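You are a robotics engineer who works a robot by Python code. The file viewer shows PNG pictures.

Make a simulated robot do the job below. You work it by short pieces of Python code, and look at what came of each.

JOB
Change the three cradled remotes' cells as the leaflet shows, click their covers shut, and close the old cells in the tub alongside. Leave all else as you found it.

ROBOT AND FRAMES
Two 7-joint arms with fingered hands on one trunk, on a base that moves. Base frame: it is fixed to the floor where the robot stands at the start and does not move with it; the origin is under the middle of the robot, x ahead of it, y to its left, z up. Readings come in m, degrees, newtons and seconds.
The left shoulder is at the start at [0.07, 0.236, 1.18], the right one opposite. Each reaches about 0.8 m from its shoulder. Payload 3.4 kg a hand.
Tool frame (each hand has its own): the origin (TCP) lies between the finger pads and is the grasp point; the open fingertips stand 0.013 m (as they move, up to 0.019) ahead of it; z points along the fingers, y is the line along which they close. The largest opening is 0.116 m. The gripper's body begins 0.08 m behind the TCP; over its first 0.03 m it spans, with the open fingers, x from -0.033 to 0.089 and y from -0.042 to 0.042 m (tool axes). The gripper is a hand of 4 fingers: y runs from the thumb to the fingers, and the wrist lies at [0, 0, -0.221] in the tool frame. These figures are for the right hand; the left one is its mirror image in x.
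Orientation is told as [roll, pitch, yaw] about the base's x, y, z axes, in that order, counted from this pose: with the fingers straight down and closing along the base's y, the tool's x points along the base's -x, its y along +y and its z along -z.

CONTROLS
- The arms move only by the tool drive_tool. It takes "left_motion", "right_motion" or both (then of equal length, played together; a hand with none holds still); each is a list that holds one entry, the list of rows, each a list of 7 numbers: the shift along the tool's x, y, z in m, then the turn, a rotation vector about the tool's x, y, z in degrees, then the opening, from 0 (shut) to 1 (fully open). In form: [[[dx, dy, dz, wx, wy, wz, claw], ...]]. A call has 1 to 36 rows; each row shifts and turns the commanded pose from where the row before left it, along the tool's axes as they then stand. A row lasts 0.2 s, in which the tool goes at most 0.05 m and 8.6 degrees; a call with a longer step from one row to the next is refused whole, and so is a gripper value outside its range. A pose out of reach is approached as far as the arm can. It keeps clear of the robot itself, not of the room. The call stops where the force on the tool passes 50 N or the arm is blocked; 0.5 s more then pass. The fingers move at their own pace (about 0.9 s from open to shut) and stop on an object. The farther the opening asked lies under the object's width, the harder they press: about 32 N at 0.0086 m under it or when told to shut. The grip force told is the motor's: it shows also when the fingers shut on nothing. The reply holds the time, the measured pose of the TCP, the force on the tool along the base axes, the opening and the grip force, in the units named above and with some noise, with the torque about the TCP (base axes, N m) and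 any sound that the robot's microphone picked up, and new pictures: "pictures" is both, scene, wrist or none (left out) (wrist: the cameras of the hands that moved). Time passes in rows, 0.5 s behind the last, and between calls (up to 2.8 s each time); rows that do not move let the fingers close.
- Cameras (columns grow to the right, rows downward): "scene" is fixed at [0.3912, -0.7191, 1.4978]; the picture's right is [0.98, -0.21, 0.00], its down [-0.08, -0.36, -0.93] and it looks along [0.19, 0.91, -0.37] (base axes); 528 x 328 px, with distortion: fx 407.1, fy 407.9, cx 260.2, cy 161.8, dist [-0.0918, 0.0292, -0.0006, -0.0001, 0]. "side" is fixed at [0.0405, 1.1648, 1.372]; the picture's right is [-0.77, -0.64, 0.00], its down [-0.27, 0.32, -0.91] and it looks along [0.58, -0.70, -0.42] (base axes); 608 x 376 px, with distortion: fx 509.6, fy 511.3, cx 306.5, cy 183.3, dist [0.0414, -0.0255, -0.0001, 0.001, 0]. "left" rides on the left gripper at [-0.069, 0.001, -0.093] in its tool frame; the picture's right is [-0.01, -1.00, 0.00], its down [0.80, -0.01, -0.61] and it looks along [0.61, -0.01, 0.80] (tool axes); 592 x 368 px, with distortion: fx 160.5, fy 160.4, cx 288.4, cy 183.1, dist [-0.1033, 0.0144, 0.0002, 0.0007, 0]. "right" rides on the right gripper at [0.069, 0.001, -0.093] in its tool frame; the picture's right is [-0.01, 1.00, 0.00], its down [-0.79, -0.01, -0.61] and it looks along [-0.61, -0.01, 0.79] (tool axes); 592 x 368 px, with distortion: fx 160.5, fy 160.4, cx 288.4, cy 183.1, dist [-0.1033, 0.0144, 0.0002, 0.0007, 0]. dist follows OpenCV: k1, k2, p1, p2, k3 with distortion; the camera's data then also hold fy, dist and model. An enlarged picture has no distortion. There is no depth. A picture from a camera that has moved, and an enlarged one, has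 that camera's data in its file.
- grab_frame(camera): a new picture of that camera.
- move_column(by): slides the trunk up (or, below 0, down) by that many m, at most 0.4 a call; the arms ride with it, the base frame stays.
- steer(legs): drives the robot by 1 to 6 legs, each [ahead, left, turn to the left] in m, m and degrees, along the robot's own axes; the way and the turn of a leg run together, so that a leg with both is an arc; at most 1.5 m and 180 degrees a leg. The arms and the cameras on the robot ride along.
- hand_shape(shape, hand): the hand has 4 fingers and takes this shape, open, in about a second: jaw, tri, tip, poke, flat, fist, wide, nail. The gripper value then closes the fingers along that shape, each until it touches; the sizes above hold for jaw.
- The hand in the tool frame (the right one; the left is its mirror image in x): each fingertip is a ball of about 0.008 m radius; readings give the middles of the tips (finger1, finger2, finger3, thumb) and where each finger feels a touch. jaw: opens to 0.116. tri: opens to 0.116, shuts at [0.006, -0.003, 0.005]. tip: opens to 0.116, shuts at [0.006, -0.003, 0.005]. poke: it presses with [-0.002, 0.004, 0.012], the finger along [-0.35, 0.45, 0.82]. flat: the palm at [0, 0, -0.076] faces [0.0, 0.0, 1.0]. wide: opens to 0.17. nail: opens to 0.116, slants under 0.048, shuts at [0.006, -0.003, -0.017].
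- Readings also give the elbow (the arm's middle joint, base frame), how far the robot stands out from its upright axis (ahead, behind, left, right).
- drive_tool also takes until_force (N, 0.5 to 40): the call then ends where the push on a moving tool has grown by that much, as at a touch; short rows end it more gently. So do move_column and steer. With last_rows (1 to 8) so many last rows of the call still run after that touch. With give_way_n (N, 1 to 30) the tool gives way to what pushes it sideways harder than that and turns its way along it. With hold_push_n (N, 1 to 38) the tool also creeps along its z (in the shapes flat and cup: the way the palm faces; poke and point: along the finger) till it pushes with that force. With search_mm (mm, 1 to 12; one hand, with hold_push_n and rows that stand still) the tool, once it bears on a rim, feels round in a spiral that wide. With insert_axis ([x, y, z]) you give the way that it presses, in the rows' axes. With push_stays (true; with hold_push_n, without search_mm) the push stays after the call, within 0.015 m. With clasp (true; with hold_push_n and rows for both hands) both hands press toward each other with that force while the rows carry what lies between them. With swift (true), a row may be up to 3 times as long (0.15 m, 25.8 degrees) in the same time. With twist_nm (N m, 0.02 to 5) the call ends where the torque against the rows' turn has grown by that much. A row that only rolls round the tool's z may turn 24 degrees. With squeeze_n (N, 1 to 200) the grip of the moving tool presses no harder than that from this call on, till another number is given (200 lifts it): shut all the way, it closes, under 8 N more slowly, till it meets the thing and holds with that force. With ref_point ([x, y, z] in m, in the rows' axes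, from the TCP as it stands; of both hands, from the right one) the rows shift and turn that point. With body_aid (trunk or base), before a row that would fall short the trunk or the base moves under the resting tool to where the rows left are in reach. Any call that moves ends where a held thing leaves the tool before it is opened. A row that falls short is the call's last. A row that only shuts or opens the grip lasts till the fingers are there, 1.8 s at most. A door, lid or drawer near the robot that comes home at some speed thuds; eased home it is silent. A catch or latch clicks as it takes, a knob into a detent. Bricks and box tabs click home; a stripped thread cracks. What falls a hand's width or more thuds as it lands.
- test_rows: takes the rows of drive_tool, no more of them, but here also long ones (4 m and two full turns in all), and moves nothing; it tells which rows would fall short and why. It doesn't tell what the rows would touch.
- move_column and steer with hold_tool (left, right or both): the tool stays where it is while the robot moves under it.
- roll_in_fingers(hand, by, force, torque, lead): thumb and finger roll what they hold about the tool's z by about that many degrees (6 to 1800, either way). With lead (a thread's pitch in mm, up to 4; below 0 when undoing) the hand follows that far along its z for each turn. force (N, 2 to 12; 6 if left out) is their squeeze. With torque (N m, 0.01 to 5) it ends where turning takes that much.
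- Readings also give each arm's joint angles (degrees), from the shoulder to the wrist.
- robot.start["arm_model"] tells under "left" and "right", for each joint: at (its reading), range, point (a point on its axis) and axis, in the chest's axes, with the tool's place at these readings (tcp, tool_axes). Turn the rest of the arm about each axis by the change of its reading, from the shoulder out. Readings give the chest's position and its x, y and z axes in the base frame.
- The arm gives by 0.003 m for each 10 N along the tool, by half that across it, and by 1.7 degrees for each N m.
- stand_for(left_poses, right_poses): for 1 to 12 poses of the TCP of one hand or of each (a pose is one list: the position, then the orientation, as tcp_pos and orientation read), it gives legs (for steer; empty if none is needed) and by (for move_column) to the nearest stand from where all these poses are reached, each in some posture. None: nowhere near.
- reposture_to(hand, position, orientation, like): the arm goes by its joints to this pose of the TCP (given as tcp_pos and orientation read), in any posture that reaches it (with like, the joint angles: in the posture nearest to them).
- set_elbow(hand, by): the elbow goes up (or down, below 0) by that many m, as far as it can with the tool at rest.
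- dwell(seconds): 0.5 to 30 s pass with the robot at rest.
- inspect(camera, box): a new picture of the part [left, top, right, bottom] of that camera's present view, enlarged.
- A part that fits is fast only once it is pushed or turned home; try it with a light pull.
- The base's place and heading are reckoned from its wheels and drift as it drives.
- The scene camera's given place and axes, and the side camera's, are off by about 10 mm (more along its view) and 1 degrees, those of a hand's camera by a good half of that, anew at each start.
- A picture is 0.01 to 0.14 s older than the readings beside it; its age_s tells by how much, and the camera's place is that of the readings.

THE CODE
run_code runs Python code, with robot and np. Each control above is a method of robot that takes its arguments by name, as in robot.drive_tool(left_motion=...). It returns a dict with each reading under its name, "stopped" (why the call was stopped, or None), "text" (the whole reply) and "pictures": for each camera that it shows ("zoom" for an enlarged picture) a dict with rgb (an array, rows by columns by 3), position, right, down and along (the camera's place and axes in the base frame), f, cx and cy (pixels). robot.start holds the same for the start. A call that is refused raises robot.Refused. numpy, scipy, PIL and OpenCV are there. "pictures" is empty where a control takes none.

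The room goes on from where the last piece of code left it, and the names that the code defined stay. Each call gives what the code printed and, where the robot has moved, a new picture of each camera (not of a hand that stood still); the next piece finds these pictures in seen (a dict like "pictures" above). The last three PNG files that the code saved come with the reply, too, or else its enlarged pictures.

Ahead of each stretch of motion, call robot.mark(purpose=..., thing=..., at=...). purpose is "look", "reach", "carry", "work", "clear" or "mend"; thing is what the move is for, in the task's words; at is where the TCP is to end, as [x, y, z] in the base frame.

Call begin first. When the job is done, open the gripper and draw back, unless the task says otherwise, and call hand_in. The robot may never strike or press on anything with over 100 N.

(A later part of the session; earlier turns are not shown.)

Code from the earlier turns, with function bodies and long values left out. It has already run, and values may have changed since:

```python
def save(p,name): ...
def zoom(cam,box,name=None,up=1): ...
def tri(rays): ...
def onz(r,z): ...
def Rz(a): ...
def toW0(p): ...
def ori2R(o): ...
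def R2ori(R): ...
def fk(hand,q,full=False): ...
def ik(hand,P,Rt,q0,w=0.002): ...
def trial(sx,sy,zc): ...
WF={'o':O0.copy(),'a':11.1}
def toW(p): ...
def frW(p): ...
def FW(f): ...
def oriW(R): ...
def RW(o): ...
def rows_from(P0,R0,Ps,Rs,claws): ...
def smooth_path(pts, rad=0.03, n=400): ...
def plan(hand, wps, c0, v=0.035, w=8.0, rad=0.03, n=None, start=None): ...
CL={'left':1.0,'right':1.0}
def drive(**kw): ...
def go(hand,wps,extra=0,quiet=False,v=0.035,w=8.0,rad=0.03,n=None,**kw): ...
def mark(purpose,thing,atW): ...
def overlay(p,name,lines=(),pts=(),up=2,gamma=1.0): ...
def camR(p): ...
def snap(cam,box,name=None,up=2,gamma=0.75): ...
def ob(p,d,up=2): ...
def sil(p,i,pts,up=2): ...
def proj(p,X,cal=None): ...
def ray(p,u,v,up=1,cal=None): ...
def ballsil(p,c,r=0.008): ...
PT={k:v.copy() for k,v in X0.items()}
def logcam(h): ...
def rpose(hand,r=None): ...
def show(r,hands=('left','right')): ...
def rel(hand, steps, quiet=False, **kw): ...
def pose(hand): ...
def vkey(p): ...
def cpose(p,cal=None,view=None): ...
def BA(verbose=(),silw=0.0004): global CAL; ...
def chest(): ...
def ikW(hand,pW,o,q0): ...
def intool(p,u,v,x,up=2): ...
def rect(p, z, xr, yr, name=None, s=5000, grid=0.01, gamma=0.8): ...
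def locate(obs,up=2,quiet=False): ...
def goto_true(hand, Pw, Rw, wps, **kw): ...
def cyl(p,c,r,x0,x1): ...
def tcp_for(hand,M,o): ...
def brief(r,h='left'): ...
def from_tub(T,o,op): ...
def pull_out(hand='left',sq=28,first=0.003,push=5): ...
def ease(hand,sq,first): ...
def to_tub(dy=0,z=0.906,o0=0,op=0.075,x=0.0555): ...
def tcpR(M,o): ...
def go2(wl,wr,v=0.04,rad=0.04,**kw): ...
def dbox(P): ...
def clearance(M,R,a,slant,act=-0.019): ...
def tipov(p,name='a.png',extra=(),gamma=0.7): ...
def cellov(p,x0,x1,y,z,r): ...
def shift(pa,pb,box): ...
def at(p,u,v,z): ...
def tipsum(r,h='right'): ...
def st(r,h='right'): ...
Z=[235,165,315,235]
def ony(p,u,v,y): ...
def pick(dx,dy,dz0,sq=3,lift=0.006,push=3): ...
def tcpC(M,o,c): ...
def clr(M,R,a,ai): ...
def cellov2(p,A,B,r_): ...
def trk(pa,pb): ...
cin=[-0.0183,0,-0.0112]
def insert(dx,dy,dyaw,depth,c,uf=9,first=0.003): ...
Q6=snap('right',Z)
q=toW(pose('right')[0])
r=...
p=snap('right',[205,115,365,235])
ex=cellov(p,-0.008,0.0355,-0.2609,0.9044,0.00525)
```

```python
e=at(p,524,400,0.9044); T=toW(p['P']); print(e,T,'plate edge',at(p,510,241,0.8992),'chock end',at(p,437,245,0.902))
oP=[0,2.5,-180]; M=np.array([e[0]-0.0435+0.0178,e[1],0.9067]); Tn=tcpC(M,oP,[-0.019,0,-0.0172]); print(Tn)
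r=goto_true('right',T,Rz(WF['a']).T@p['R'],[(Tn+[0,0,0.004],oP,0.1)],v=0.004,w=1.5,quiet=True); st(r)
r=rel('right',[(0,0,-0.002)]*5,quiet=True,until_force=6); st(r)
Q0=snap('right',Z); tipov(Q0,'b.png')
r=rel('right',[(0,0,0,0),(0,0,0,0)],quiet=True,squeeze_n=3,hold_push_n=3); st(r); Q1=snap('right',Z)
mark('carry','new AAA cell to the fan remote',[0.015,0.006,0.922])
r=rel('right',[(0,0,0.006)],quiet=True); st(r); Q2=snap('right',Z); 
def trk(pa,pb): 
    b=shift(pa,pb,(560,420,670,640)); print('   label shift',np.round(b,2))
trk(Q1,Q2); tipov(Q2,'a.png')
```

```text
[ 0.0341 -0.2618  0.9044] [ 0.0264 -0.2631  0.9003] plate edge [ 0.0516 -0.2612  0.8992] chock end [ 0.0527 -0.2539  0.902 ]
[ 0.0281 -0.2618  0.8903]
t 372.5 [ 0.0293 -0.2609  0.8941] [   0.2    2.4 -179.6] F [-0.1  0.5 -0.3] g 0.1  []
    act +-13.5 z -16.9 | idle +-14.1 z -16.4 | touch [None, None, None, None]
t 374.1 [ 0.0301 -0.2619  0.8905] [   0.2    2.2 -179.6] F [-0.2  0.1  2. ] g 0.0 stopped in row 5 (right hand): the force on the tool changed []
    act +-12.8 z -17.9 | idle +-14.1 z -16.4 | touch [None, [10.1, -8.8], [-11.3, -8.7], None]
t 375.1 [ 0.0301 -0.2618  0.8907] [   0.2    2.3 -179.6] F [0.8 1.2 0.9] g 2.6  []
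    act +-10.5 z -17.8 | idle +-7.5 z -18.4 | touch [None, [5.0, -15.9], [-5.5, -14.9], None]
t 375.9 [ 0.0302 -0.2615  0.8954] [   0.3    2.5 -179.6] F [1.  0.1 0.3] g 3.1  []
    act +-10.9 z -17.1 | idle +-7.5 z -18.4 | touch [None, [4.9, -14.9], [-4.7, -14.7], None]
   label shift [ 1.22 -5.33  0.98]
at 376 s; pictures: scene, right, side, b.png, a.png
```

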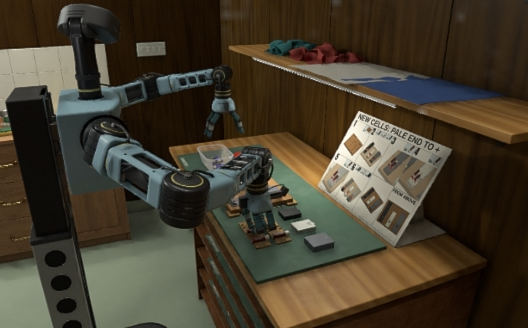

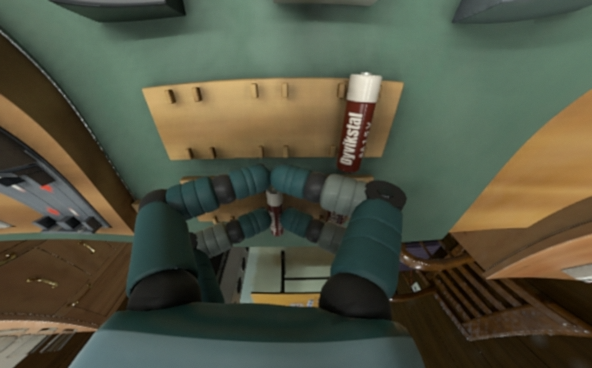

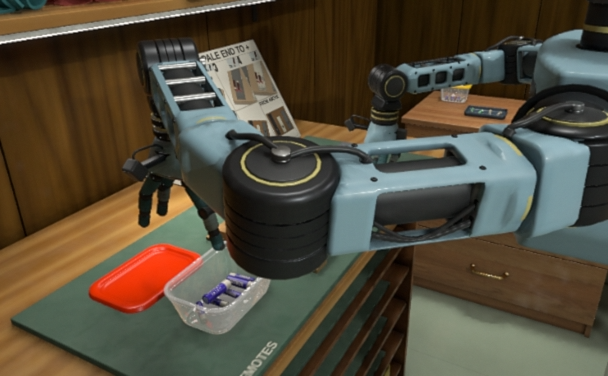

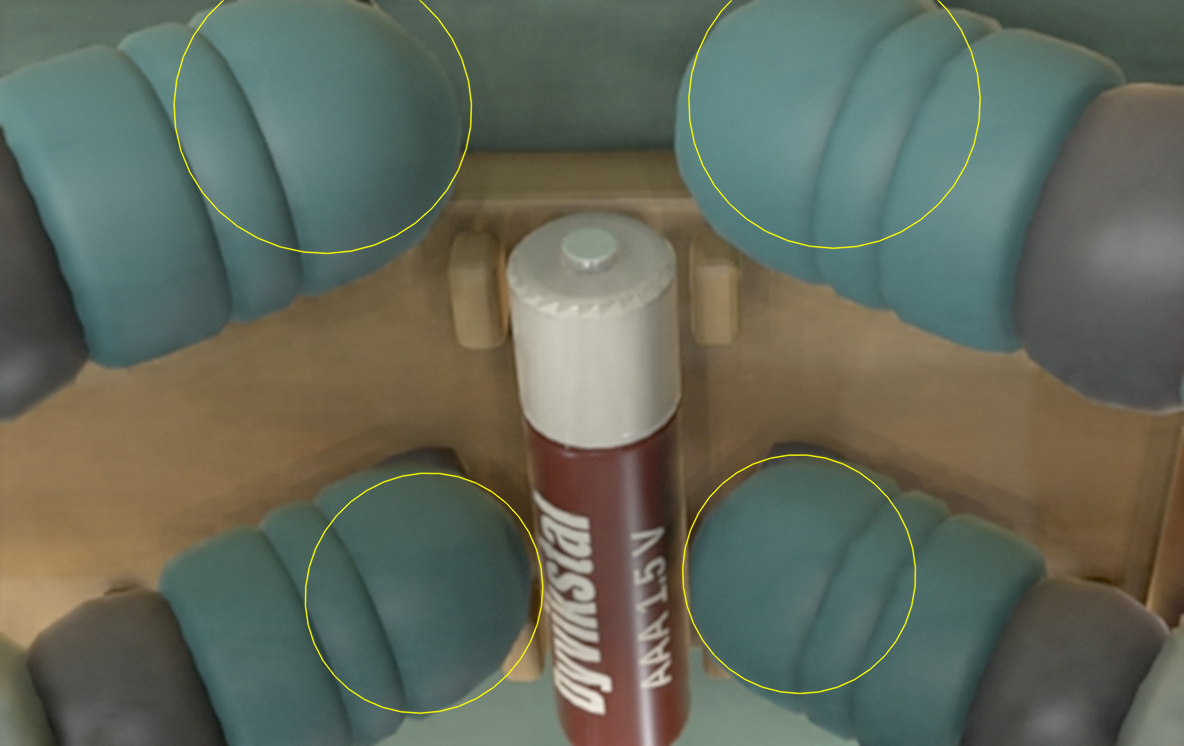

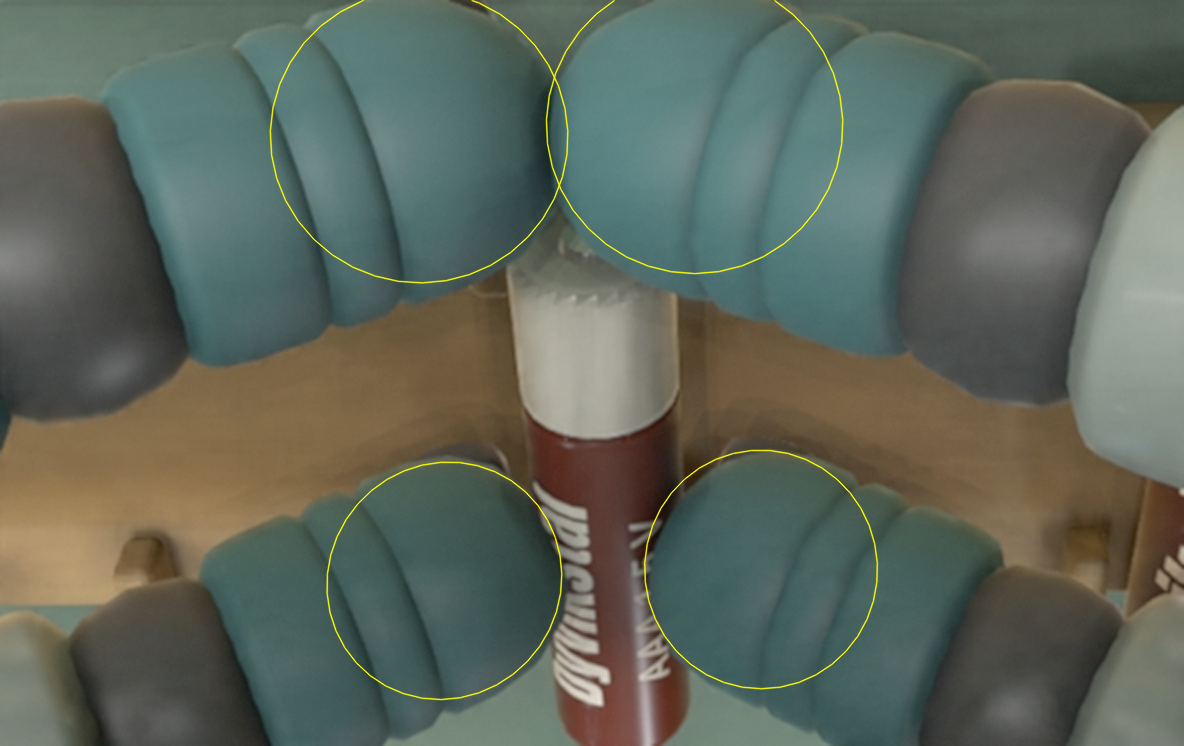

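```python
cin=[-0.0147,0,-0.0146]; oI=[-13,2.5,0]
Th=tcpC([0.0294,0.0091,0.936],oI,cin); print(Th)
r=go('right',[([0.03,-0.259,0.921],[0,2.5,-176],0),([0.025,-0.16,0.930],[0,2.5,-100],0),([Th[0],Th[1]-0.005,0.933],[-13,2.5,-3],0),(Th,oI,0)],v=0.022,w=7.5,rad=0.014,quiet=True); st(r); Q4=snap('right',Z); trk(Q2,Q4)
p=snap('right',[205,125,365,245]); Q4w=p
ex=cellov(p,0.0074,0.0518,0.0091,0.9228,0.00525)
overlay(p,'a.png',lines=ex,pts=[proj(p,PT['fan_'+k])[0] for k in ('bl','br','pl','pr','wnl','wnr')],gamma=0.8)
print({k:((proj(p,PT['fan_'+k])[0]+0.5)*2-0.5).round(0) for k in ('bl','br','pl','pr','wnl','wnr')})
pl=snap('left',[250,245,275,270],'b.png',gamma=0.8)
ps=snap('scene',[212,170,252,200],'c.png',gamma=0.8)
```

```text
[0.0141 0.0058 0.9224]
t 382.5 [0.0152 0.0051 0.9239] [-13.    2.6  -0. ] F [ 0.2 -0.  -0.1] g 3.0  []
    act +-10.5 z -16.6 | idle +-7.5 z -18.4 | touch [None, [3.4, -15.5], [-5.2, -14.5], None]
   label shift [ 0.66 -4.53  0.8 ]
{'bl': array([652., 659.]), 'br': array([359., 605.]), 'pl': array([696., 218.]), 'pr': array([338., 184.]), 'wnl': array([648., 291.]), 'wnr': array([338., 257.])}
at 383 s; pictures: scene, right, side, a.png, b.png, c.png
```

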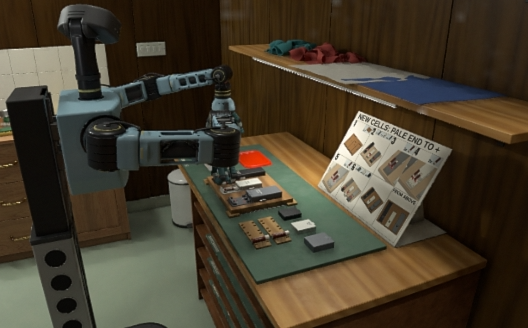

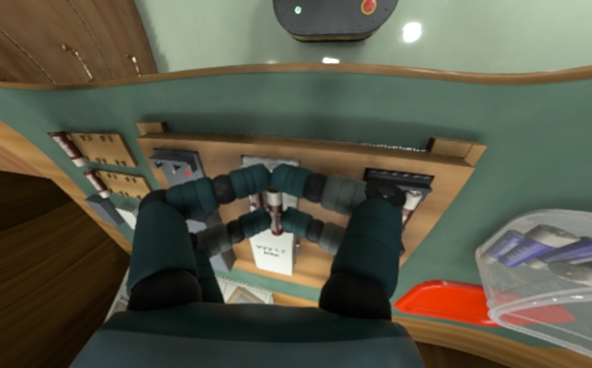

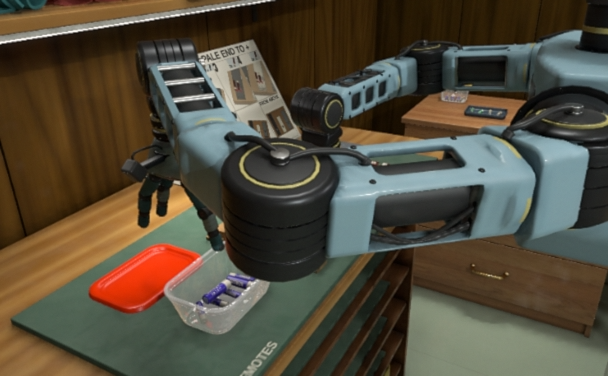

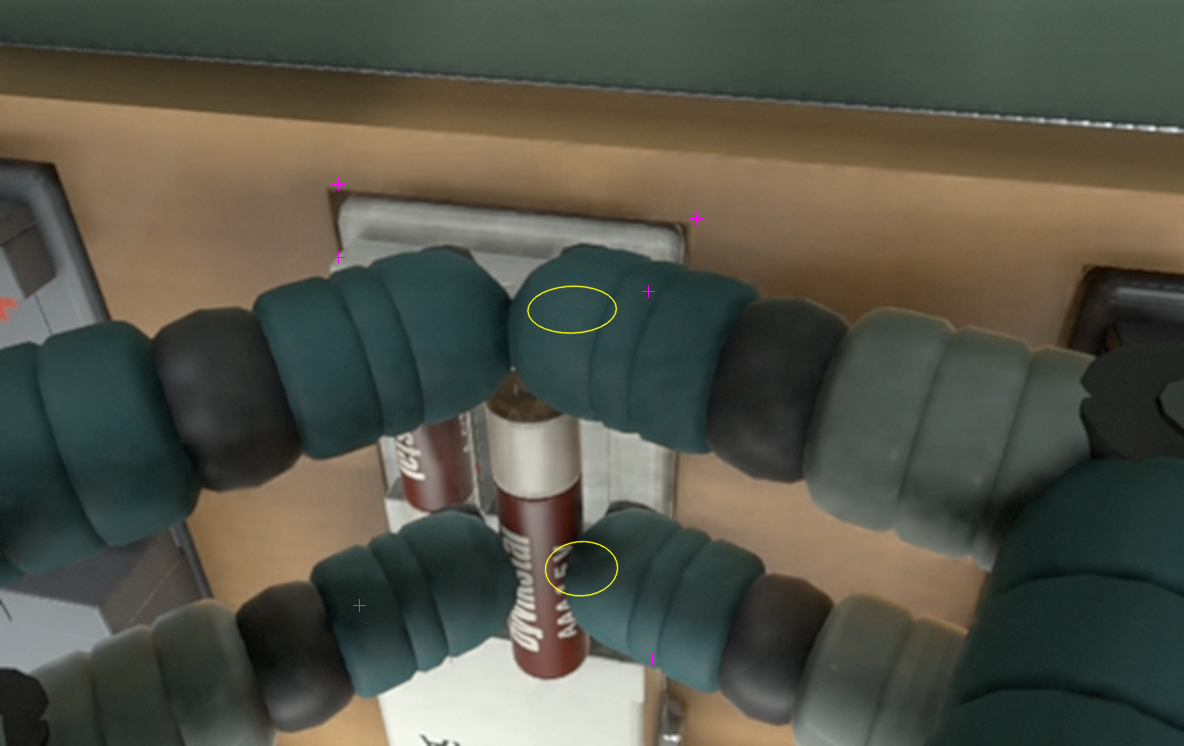

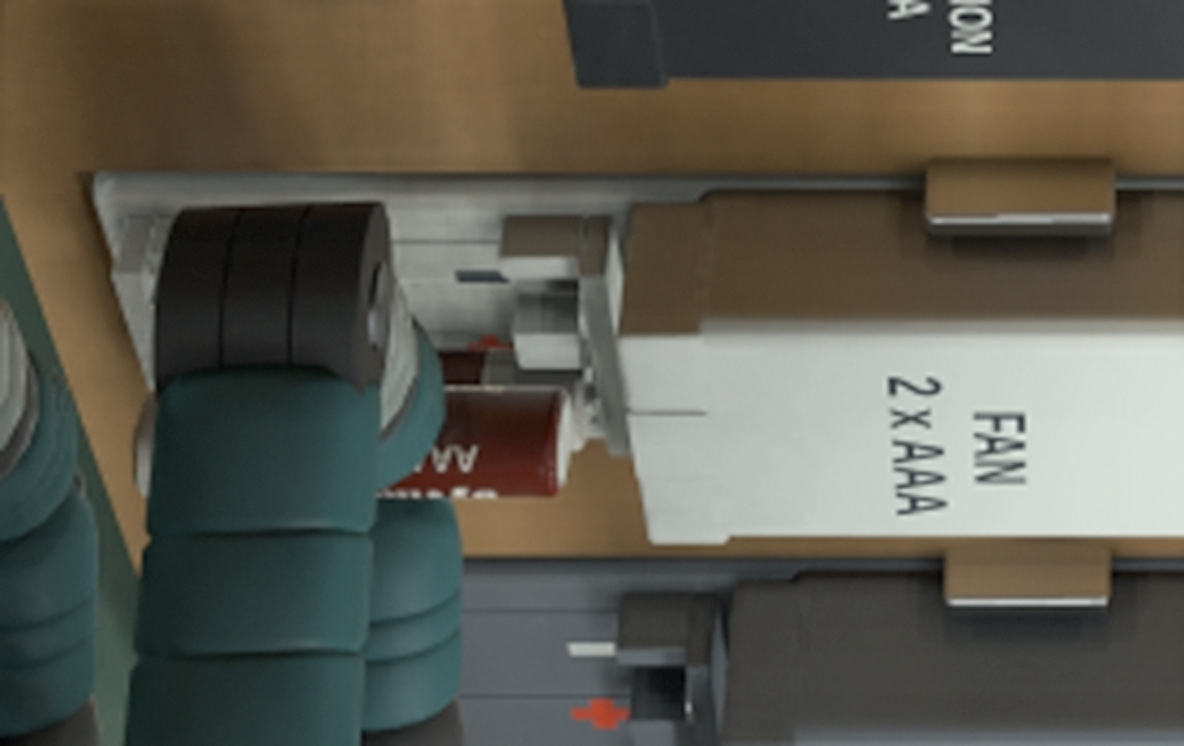

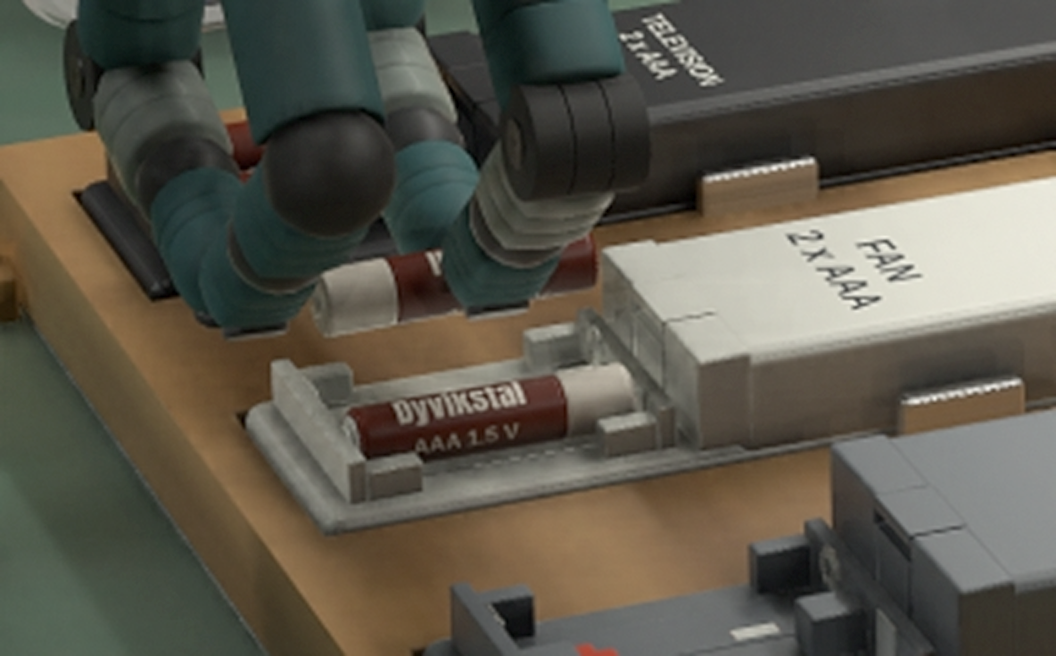

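```python
Pw,Rw=locate([(Q4w,{'fan_pr':(327,189),'fan_pl':(688,223)})])
c=Pw+Rw@np.array(cin); print('cell centre',c.round(4))
locate([(pl,{'fan_bl':(620,337),'fan_br':(650,542),'fan_wnl':(112,270),'fan_pl':(78,174),'tv_br':(577,86)})])
m=ony(pl,563,441,c[1]); print('minus face',m,'far wall',at(pl,580,275,0.9233),at(pl,607,452,0.9233))
print('ends y',at(Q4w,535,440,m[2]),at(Q4w,551,650,m[2]))
L=cellov(Q4w,0.0087,0.0518,0.0091,m[2],0.00525)
for sg in (1,-1): L.append(proj(Q4w,np.array([frW([x,0.0091+sg*0.00525,m[2]]) for x in (0.0087,0.0518)])))
overlay(Q4w,'a.png',lines=L,gamma=0.7)
overlay(pl,'b.png',lines=cellov(pl,0.0087,0.0518,c[1],m[2],0.00525),gamma=0.7)
```

```text
shift mm [-0.04  0.75 -1.34] rot [ 0.01 -0.   -0.01] res [ 0.2 -0.2 -0.1  0.1] 
 true tcp [0.0153 0.0061 0.923 ] ori [-13.07   2.66  -0.1 ]
cell centre [0.0307 0.0094 0.9365]
shift mm [-1.8   0.27 -0.48] rot [ 0.22 -0.01 -0.15] res [-1.3 -0.3  0.6 -0.7 -0.3  1.  -0.3 -1.7  1.1  1.5] 
 true tcp [0.1089 0.2904 1.0225] ori [-0.12  0.02 89.91]
minus face [0.0519 0.0094 0.9364] far wall [0.0528 0.0182 0.9233] [ 0.0523 -0.0197  0.9233]
ends y [0.0156 0.0093 0.9364] [0.0519 0.0096 0.9364]
at 383 s; pictures: a.png, b.png
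```

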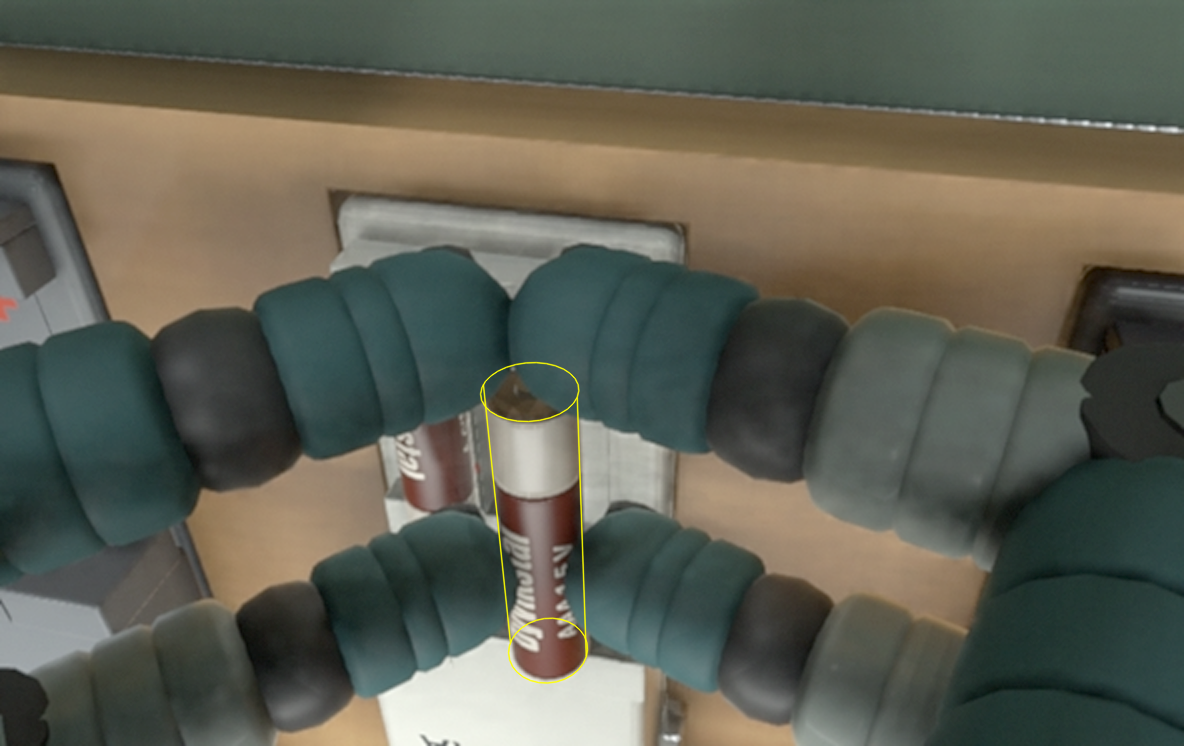

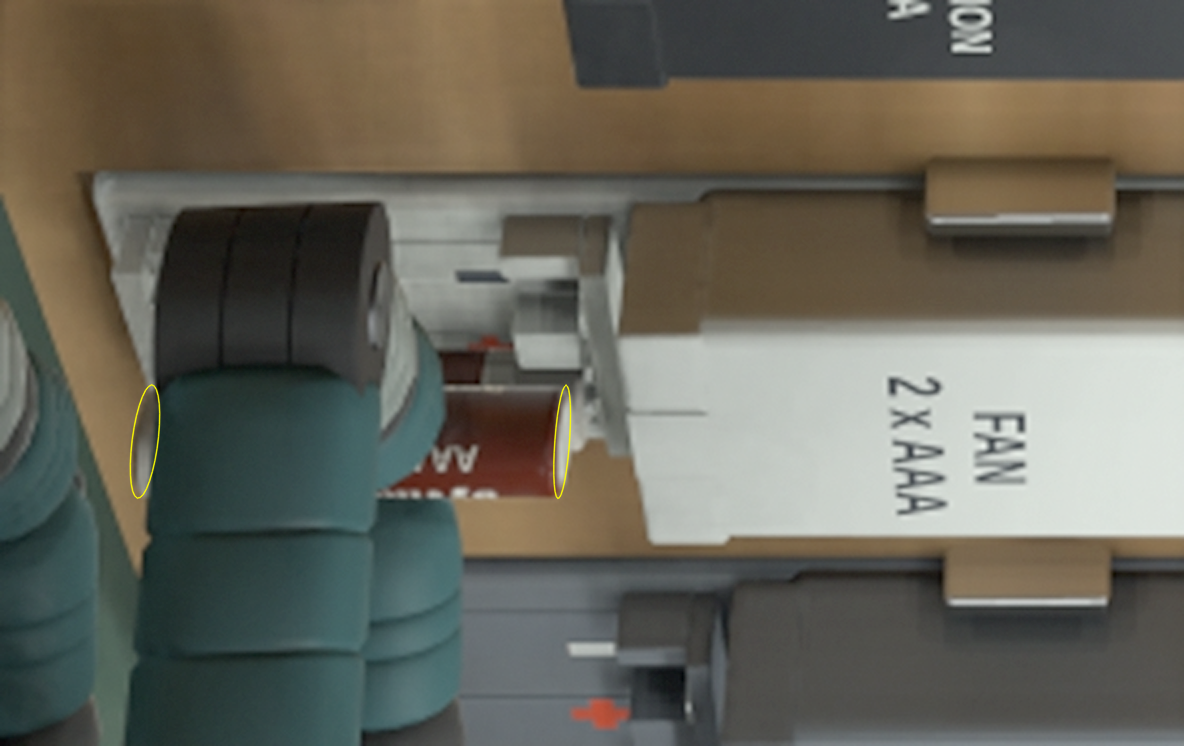

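```python
mark('work','new AAA cell in the fan remote',[0.0152,0.0058,0.909])
r=insert(-0.0001,-0.0003,0,0.016,cin,uf=9)
Q6=snap('right',Z); tipov(Q6,'a.png',gamma=0.7)
pl=snap('left',[250,245,275,270],'b.png',gamma=0.8)
ps=snap('scene',[212,170,252,200],'c.png',gamma=0.8)
```

```text
t 384.8 [0.0154 0.0051 0.9089] [-13.1   2.6  -0. ] F [-0.8 -0.3  4.4] g 3.2  ['heard: snap']
    act +-10.1 z -17.9 | idle +-7.5 z -18.4 | touch [None, [4.0, -14.9], [-5.0, -15.2], None]
at 385 s; pictures: scene, right, side, a.png, b.png, c.png
```

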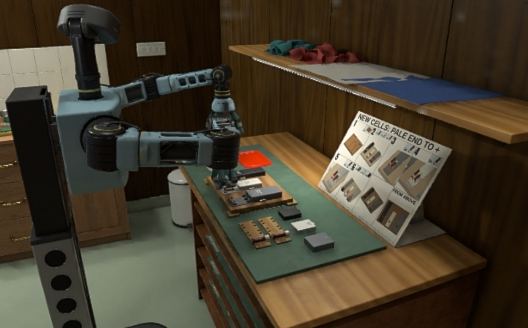

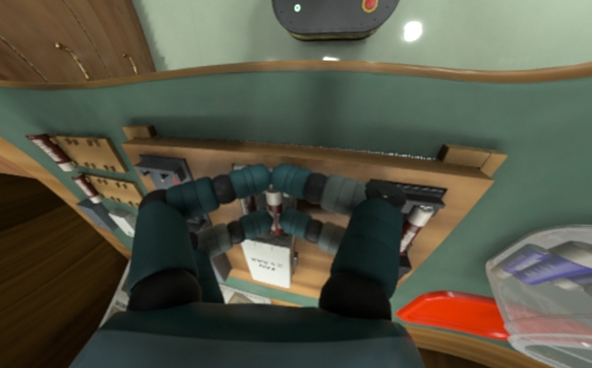

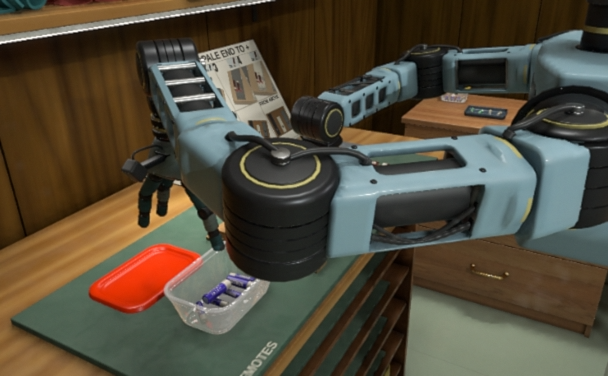

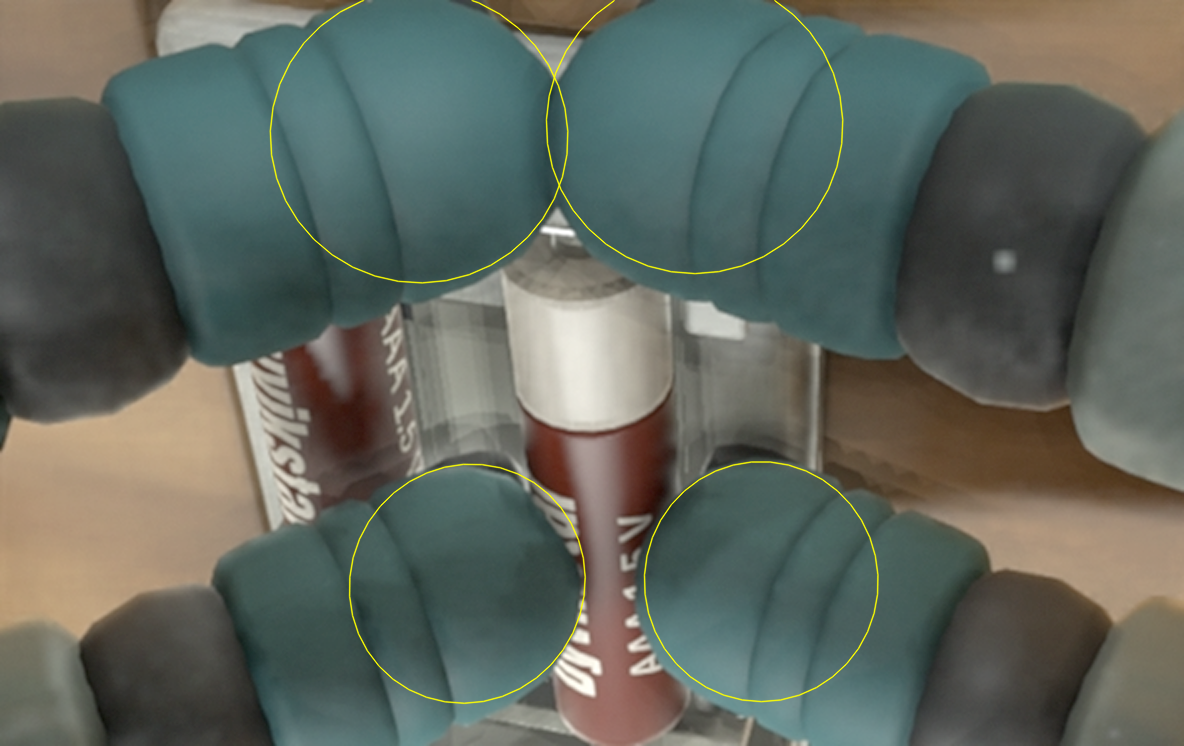

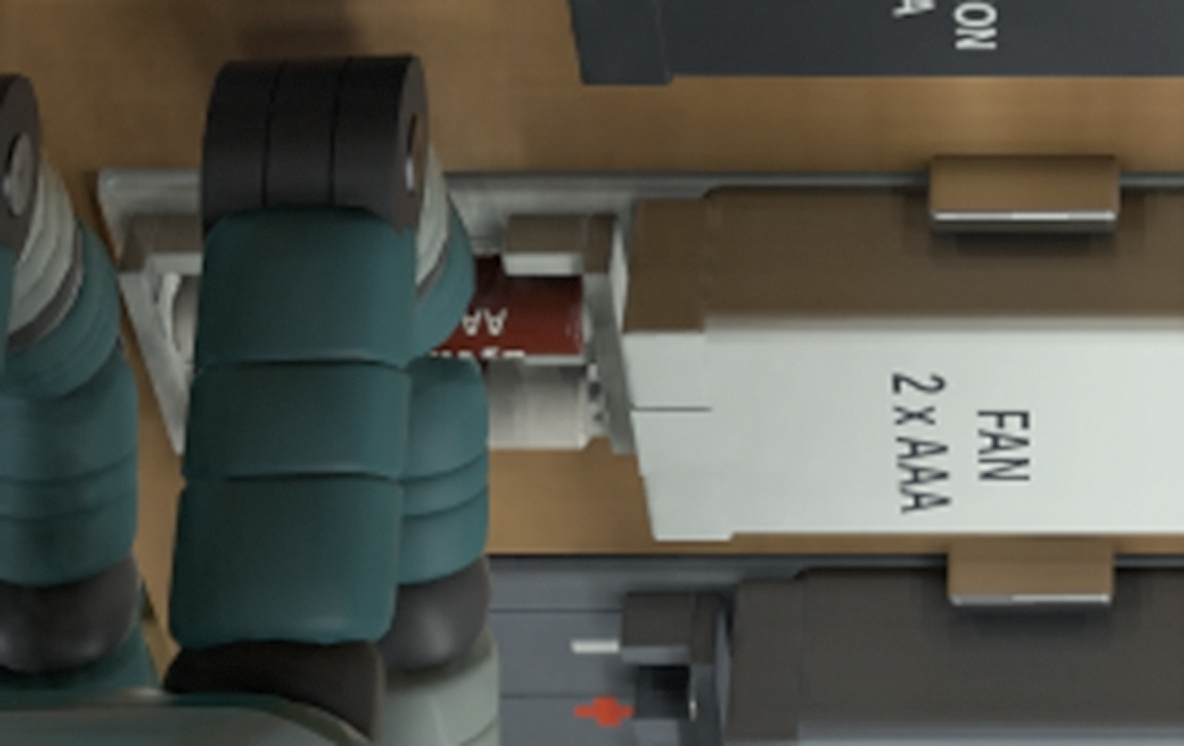

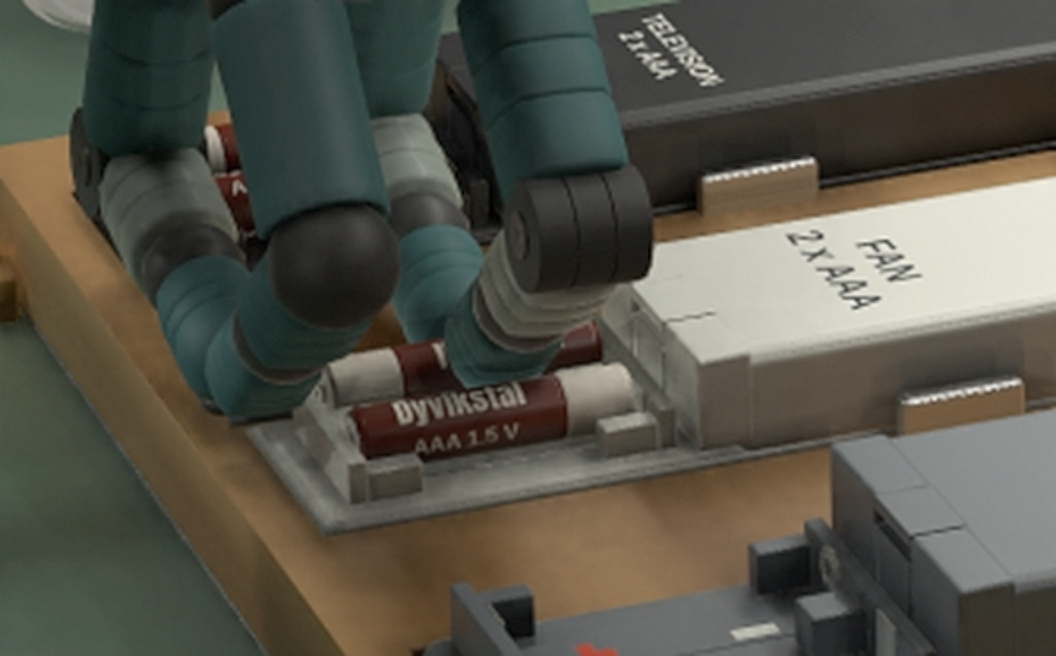

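```python
mark('clear','new AAA cell in the fan remote',[0.015,0.005,0.94])
r=rel('right',[(0,0,0.002,0.08),(0,0,0.003,0.08)],quiet=True); st(r)
mark('reach','new AA cell',[-0.0045,-0.3057,0.8905])
q=toW(pose('right')[0])
r=go('right',[([q[0]-0.002,q[1]-0.004,0.94],[-10,2,0],0.14),([-0.0045,-0.26,0.94],0,0.14),([-0.0045,-0.3057,0.925],0,0.14),([-0.0045,-0.3057,0.903],0,0.14)],v=0.035,rad=0.02,quiet=True,squeeze_n=4); st(r)
p=snap('right',[205,115,365,235]); 
ex=cellov(p,-0.0106,0.0385,-0.3057,0.9064,0.00715)
tipov(p,'a.png',ex)
pl=snap('left',[235,240,300,310],'b.png',gamma=0.6)
```

```text
t 385.8 [0.0155 0.0044 0.9119] [-13.1   2.6  -0.1] F [-0.2  0.7  0.7] g 0.1  []
    act +-13.2 z -17.1 | idle +-11.4 z -17.6 | touch [None, None, [-16.4, -9.5], None]
t 389.4 [-0.0055 -0.3029  0.9026] [-0.  -0.1  0. ] F [-0.7 -0.7  0. ] g 0.0  []
    act +-16.9 z -17.2 | idle +-15.6 z -16.6 | touch [None, None, None, None]
at 389 s; pictures: scene, right, side, a.png, b.png
```

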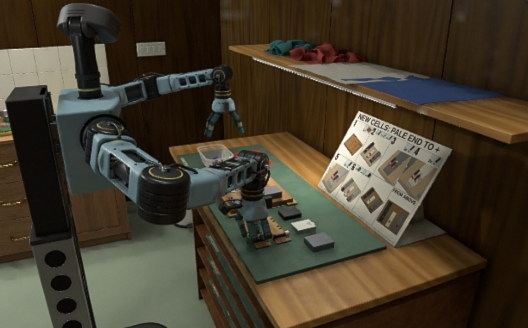

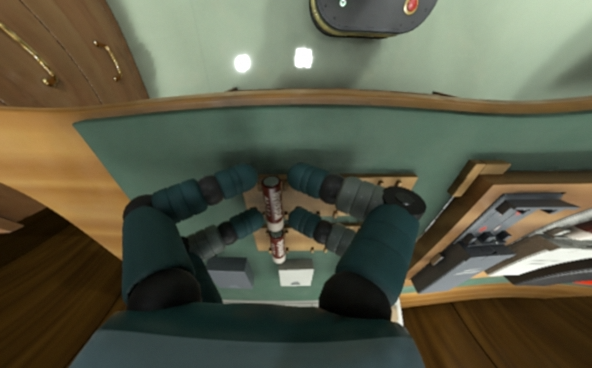

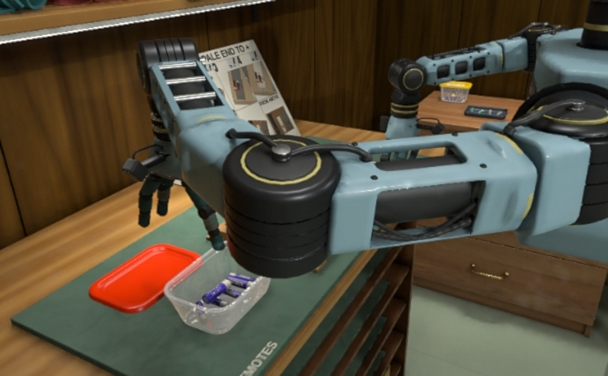

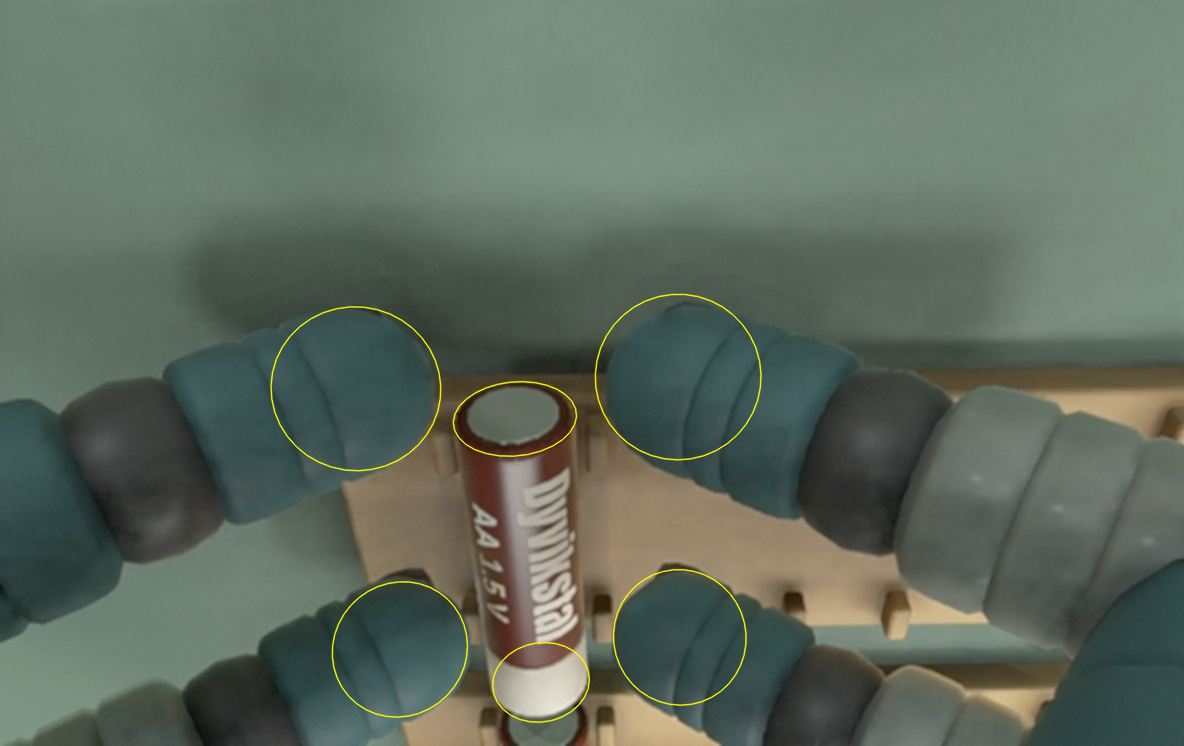

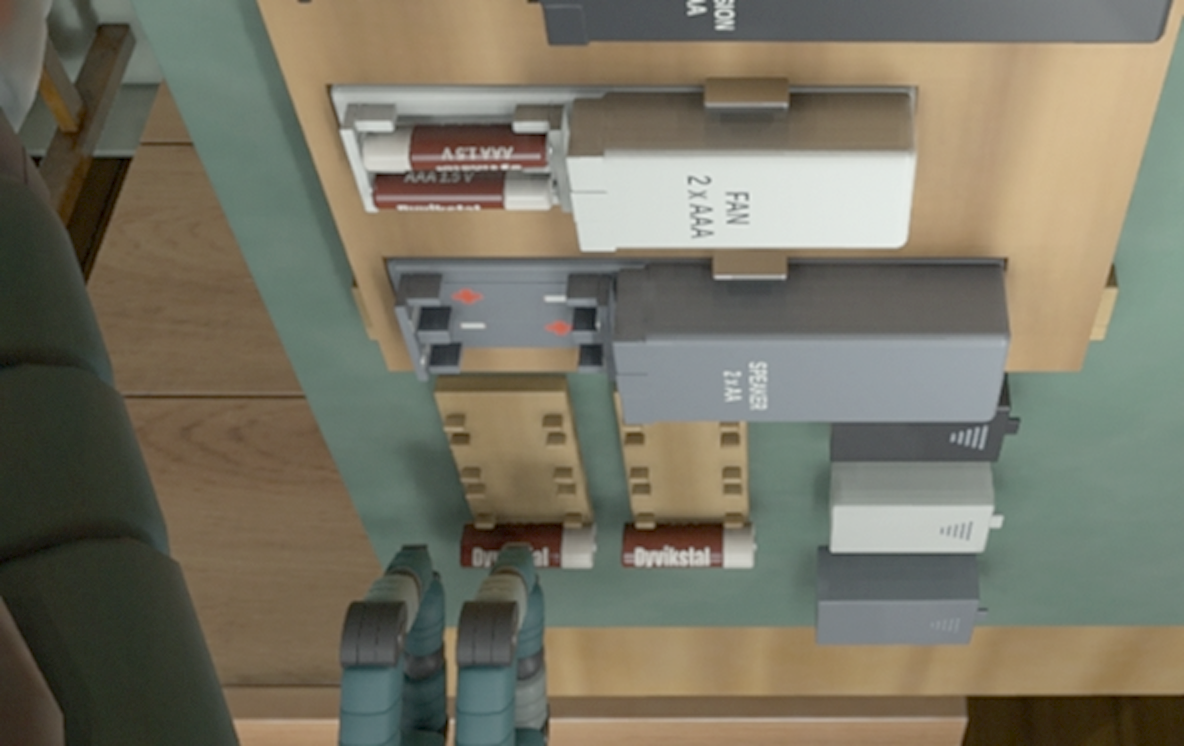

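```python
e=at(p,514,417,0.9064); T=toW(p['P']); print(e,T)
dx=e[0]+0.0052-T[0]; dy=e[1]-T[1]; dz=0.8905-0.9026
r=rel('right',[(dx*0.7,dy*0.7,dz*0.2),(dx*0.3,dy*0.3,dz*0.25),(0,0,dz*0.3),(0,0,dz*0.25)],quiet=True,until_force=4); st(r)
r=rel('right',[(0,0,0,0),(0,0,0,0)],quiet=True,squeeze_n=4); st(r); Q1=snap('right',Z)
mark('carry','new AA cell to the speaker remote',[0.0125,-0.1025,0.924])
r=rel('right',[(0,0,0.006)],quiet=True); st(r); Q2=snap('right',Z); 
trk(Q1,Q2); tipov(Q2,'a.png')
ps=snap('scene',[230,205,290,255],'c.png',gamma=0.8)
```

```text
[-0.0105 -0.3058  0.9064] [-0.0054 -0.3031  0.9024]
t 390.6 [-0.0056 -0.3066  0.8895] [ 0.  -0.2  0. ] F [0.  0.2 0.5] g 0.0  []
    act +-16.9 z -17.2 | idle +-15.6 z -16.6 | touch [None, [14.3, -8.0], None, None]
t 392.0 [-0.0058 -0.3066  0.8894] [ 0.  -0.2  0. ] F [-0.5 -0.   0.3] g 4.2  []
    act +-12.1 z -17.0 | idle +-6.7 z -18.0 | touch [None, [6.0, -17.5], [-7.5, -14.6], None]
t 392.8 [-0.0043 -0.3059  0.8952] [ 0.  -0.2  0.1] F [-0.1 -0.5 -0.4] g 3.9  []
    act +-12.1 z -17.0 | idle +-6.7 z -18.0 | touch [None, [5.5, -16.7], [-8.7, -16.9], None]
   label shift [-0.85 -2.21  0.99]
at 393 s; pictures: scene, right, side, a.png, c.png
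```

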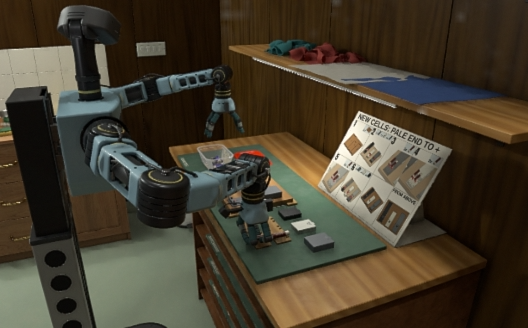

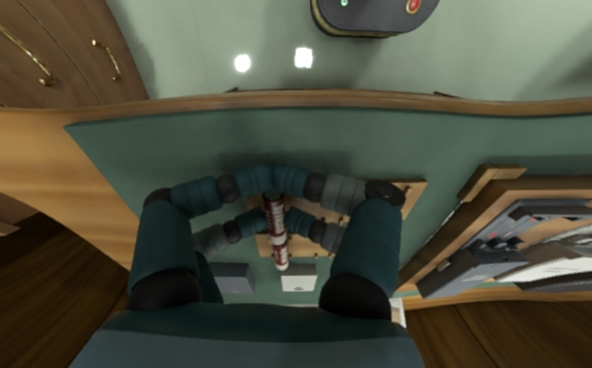

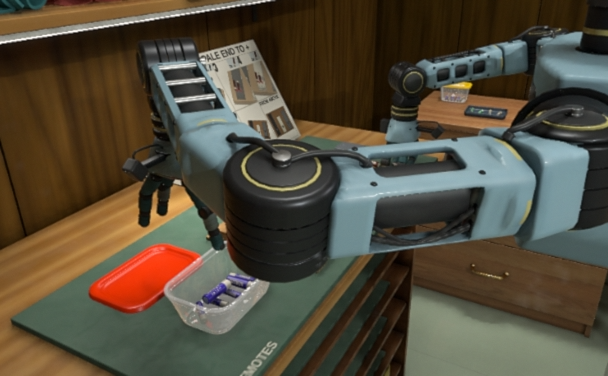

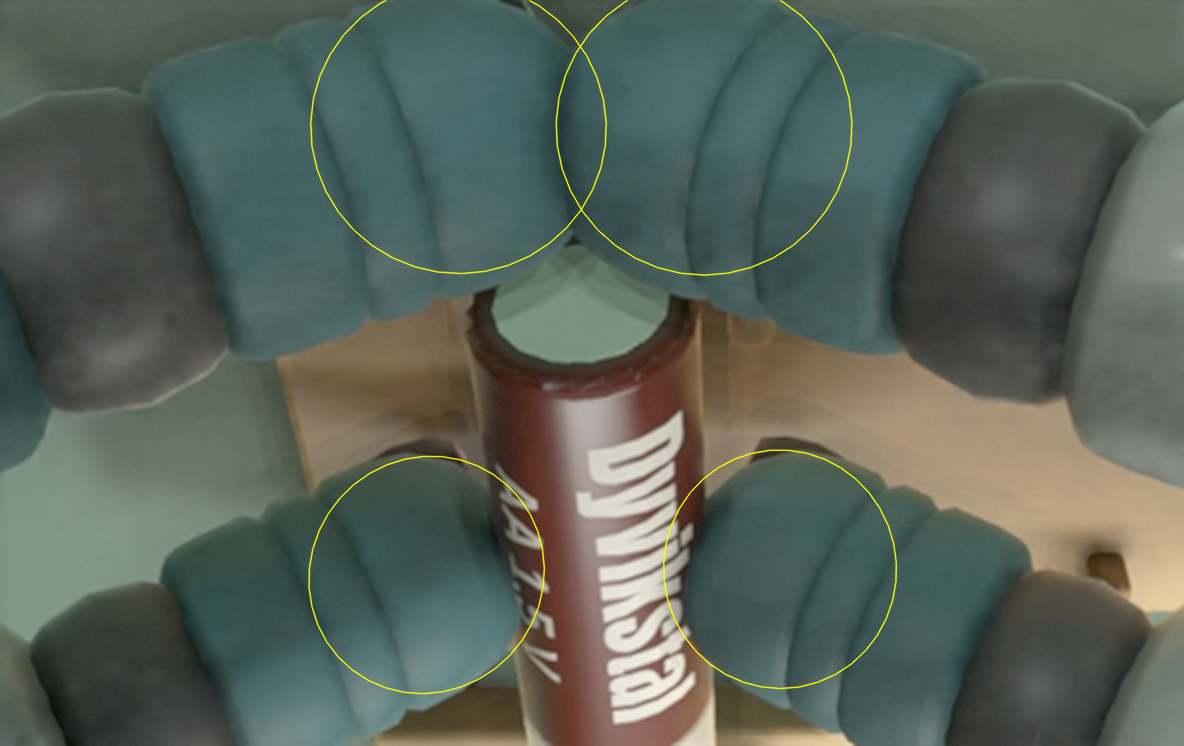

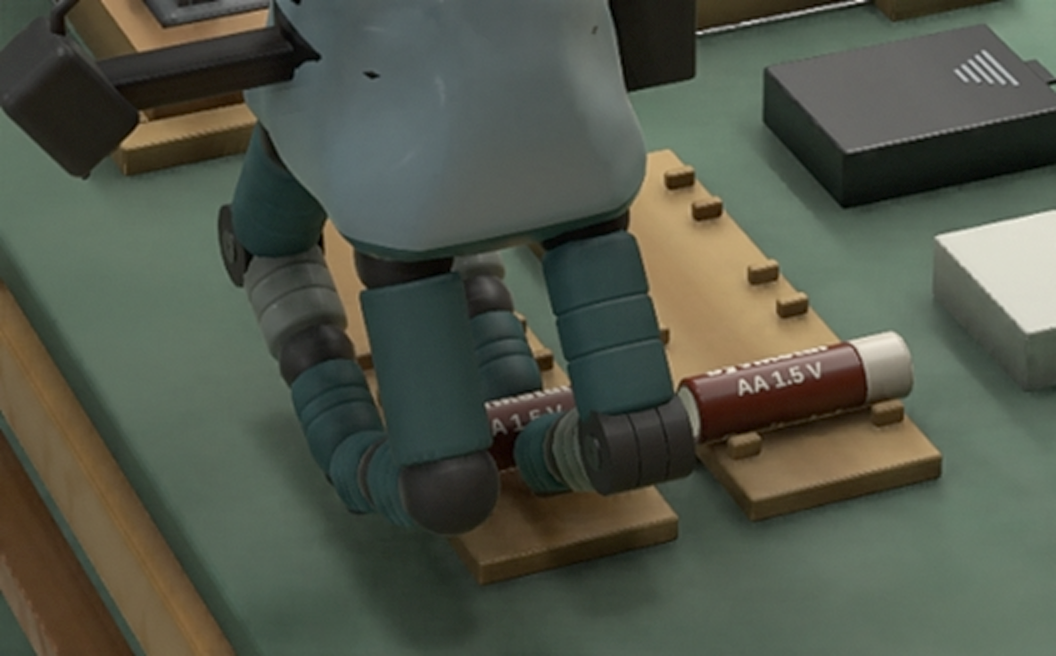

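```python
cin=[-0.0202,-0.0006,-0.0169]; oI=[0,0,0]
Th=tcpC([0.0324,-0.1025,0.939],oI,cin); print(Th)
r=go('right',[([-0.003,-0.303,0.921],0,0),([0.009,-0.15,0.927],0,0),(Th+[0,-0.008,0.002],0,0),(Th,0,0)],v=0.025,rad=0.014,quiet=True); st(r); Q4=snap('right',Z); trk(Q2,Q4)
p=snap('right',[205,125,365,245]); Q4w=p
ex=cellov(p,0.0074,0.0566,-0.1025,0.9248,0.00715)
overlay(p,'a.png',lines=ex,pts=[proj(p,PT['sp_'+k])[0] for k in ('bl','br','pl','pr','wnl','wnr')],gamma=0.7)
print({k:((proj(p,PT['sp_'+k])[0]+0.5)*2-0.5).round(0) for k in ('bl','br','pl','pr','wnl','wnr')})
pl=snap('left',[255,260,280,285],'b.png',gamma=0.7)
print({k:((proj(pl,PT[k])[0]+0.5)*2-0.5).round(0) for k in ('sp_bl','sp_br','sp_pl','sp_pr','sp_wnl','sp_wnr','fan_br')})
ps=snap('scene',[220,182,260,212],'c.png',gamma=0.8)
```

```text
[ 0.0122 -0.1019  0.9221]
t 395.7 [ 0.0118 -0.1034  0.9231] [-0.1 -0.1 -0. ] F [ 0.7 -0.5 -0.7] g 4.4  []
    act +-12.1 z -17.0 | idle +-6.7 z -18.0 | touch [None, [6.0, -17.1], [-7.5, -16.5], None]
   label shift [-0.65 -1.76  0.96]
{'bl': array([822., 691.]), 'br': array([466., 696.]), 'pl': array([858., 232.]), 'pr': array([420., 239.]), 'wnl': array([837., 320.]), 'wnr': array([442., 324.])}
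{'sp_bl': array([594., 391.]), 'sp_br': array([624., 571.]), 'sp_pl': array([ 81., 201.]), 'sp_pr': array([149., 393.]), 'sp_wnl': array([109., 312.]), 'sp_wnr': array([165., 474.]), 'fan_br': array([524., 188.])}
at 396 s; pictures: scene, right, side, a.png, b.png, c.png
```

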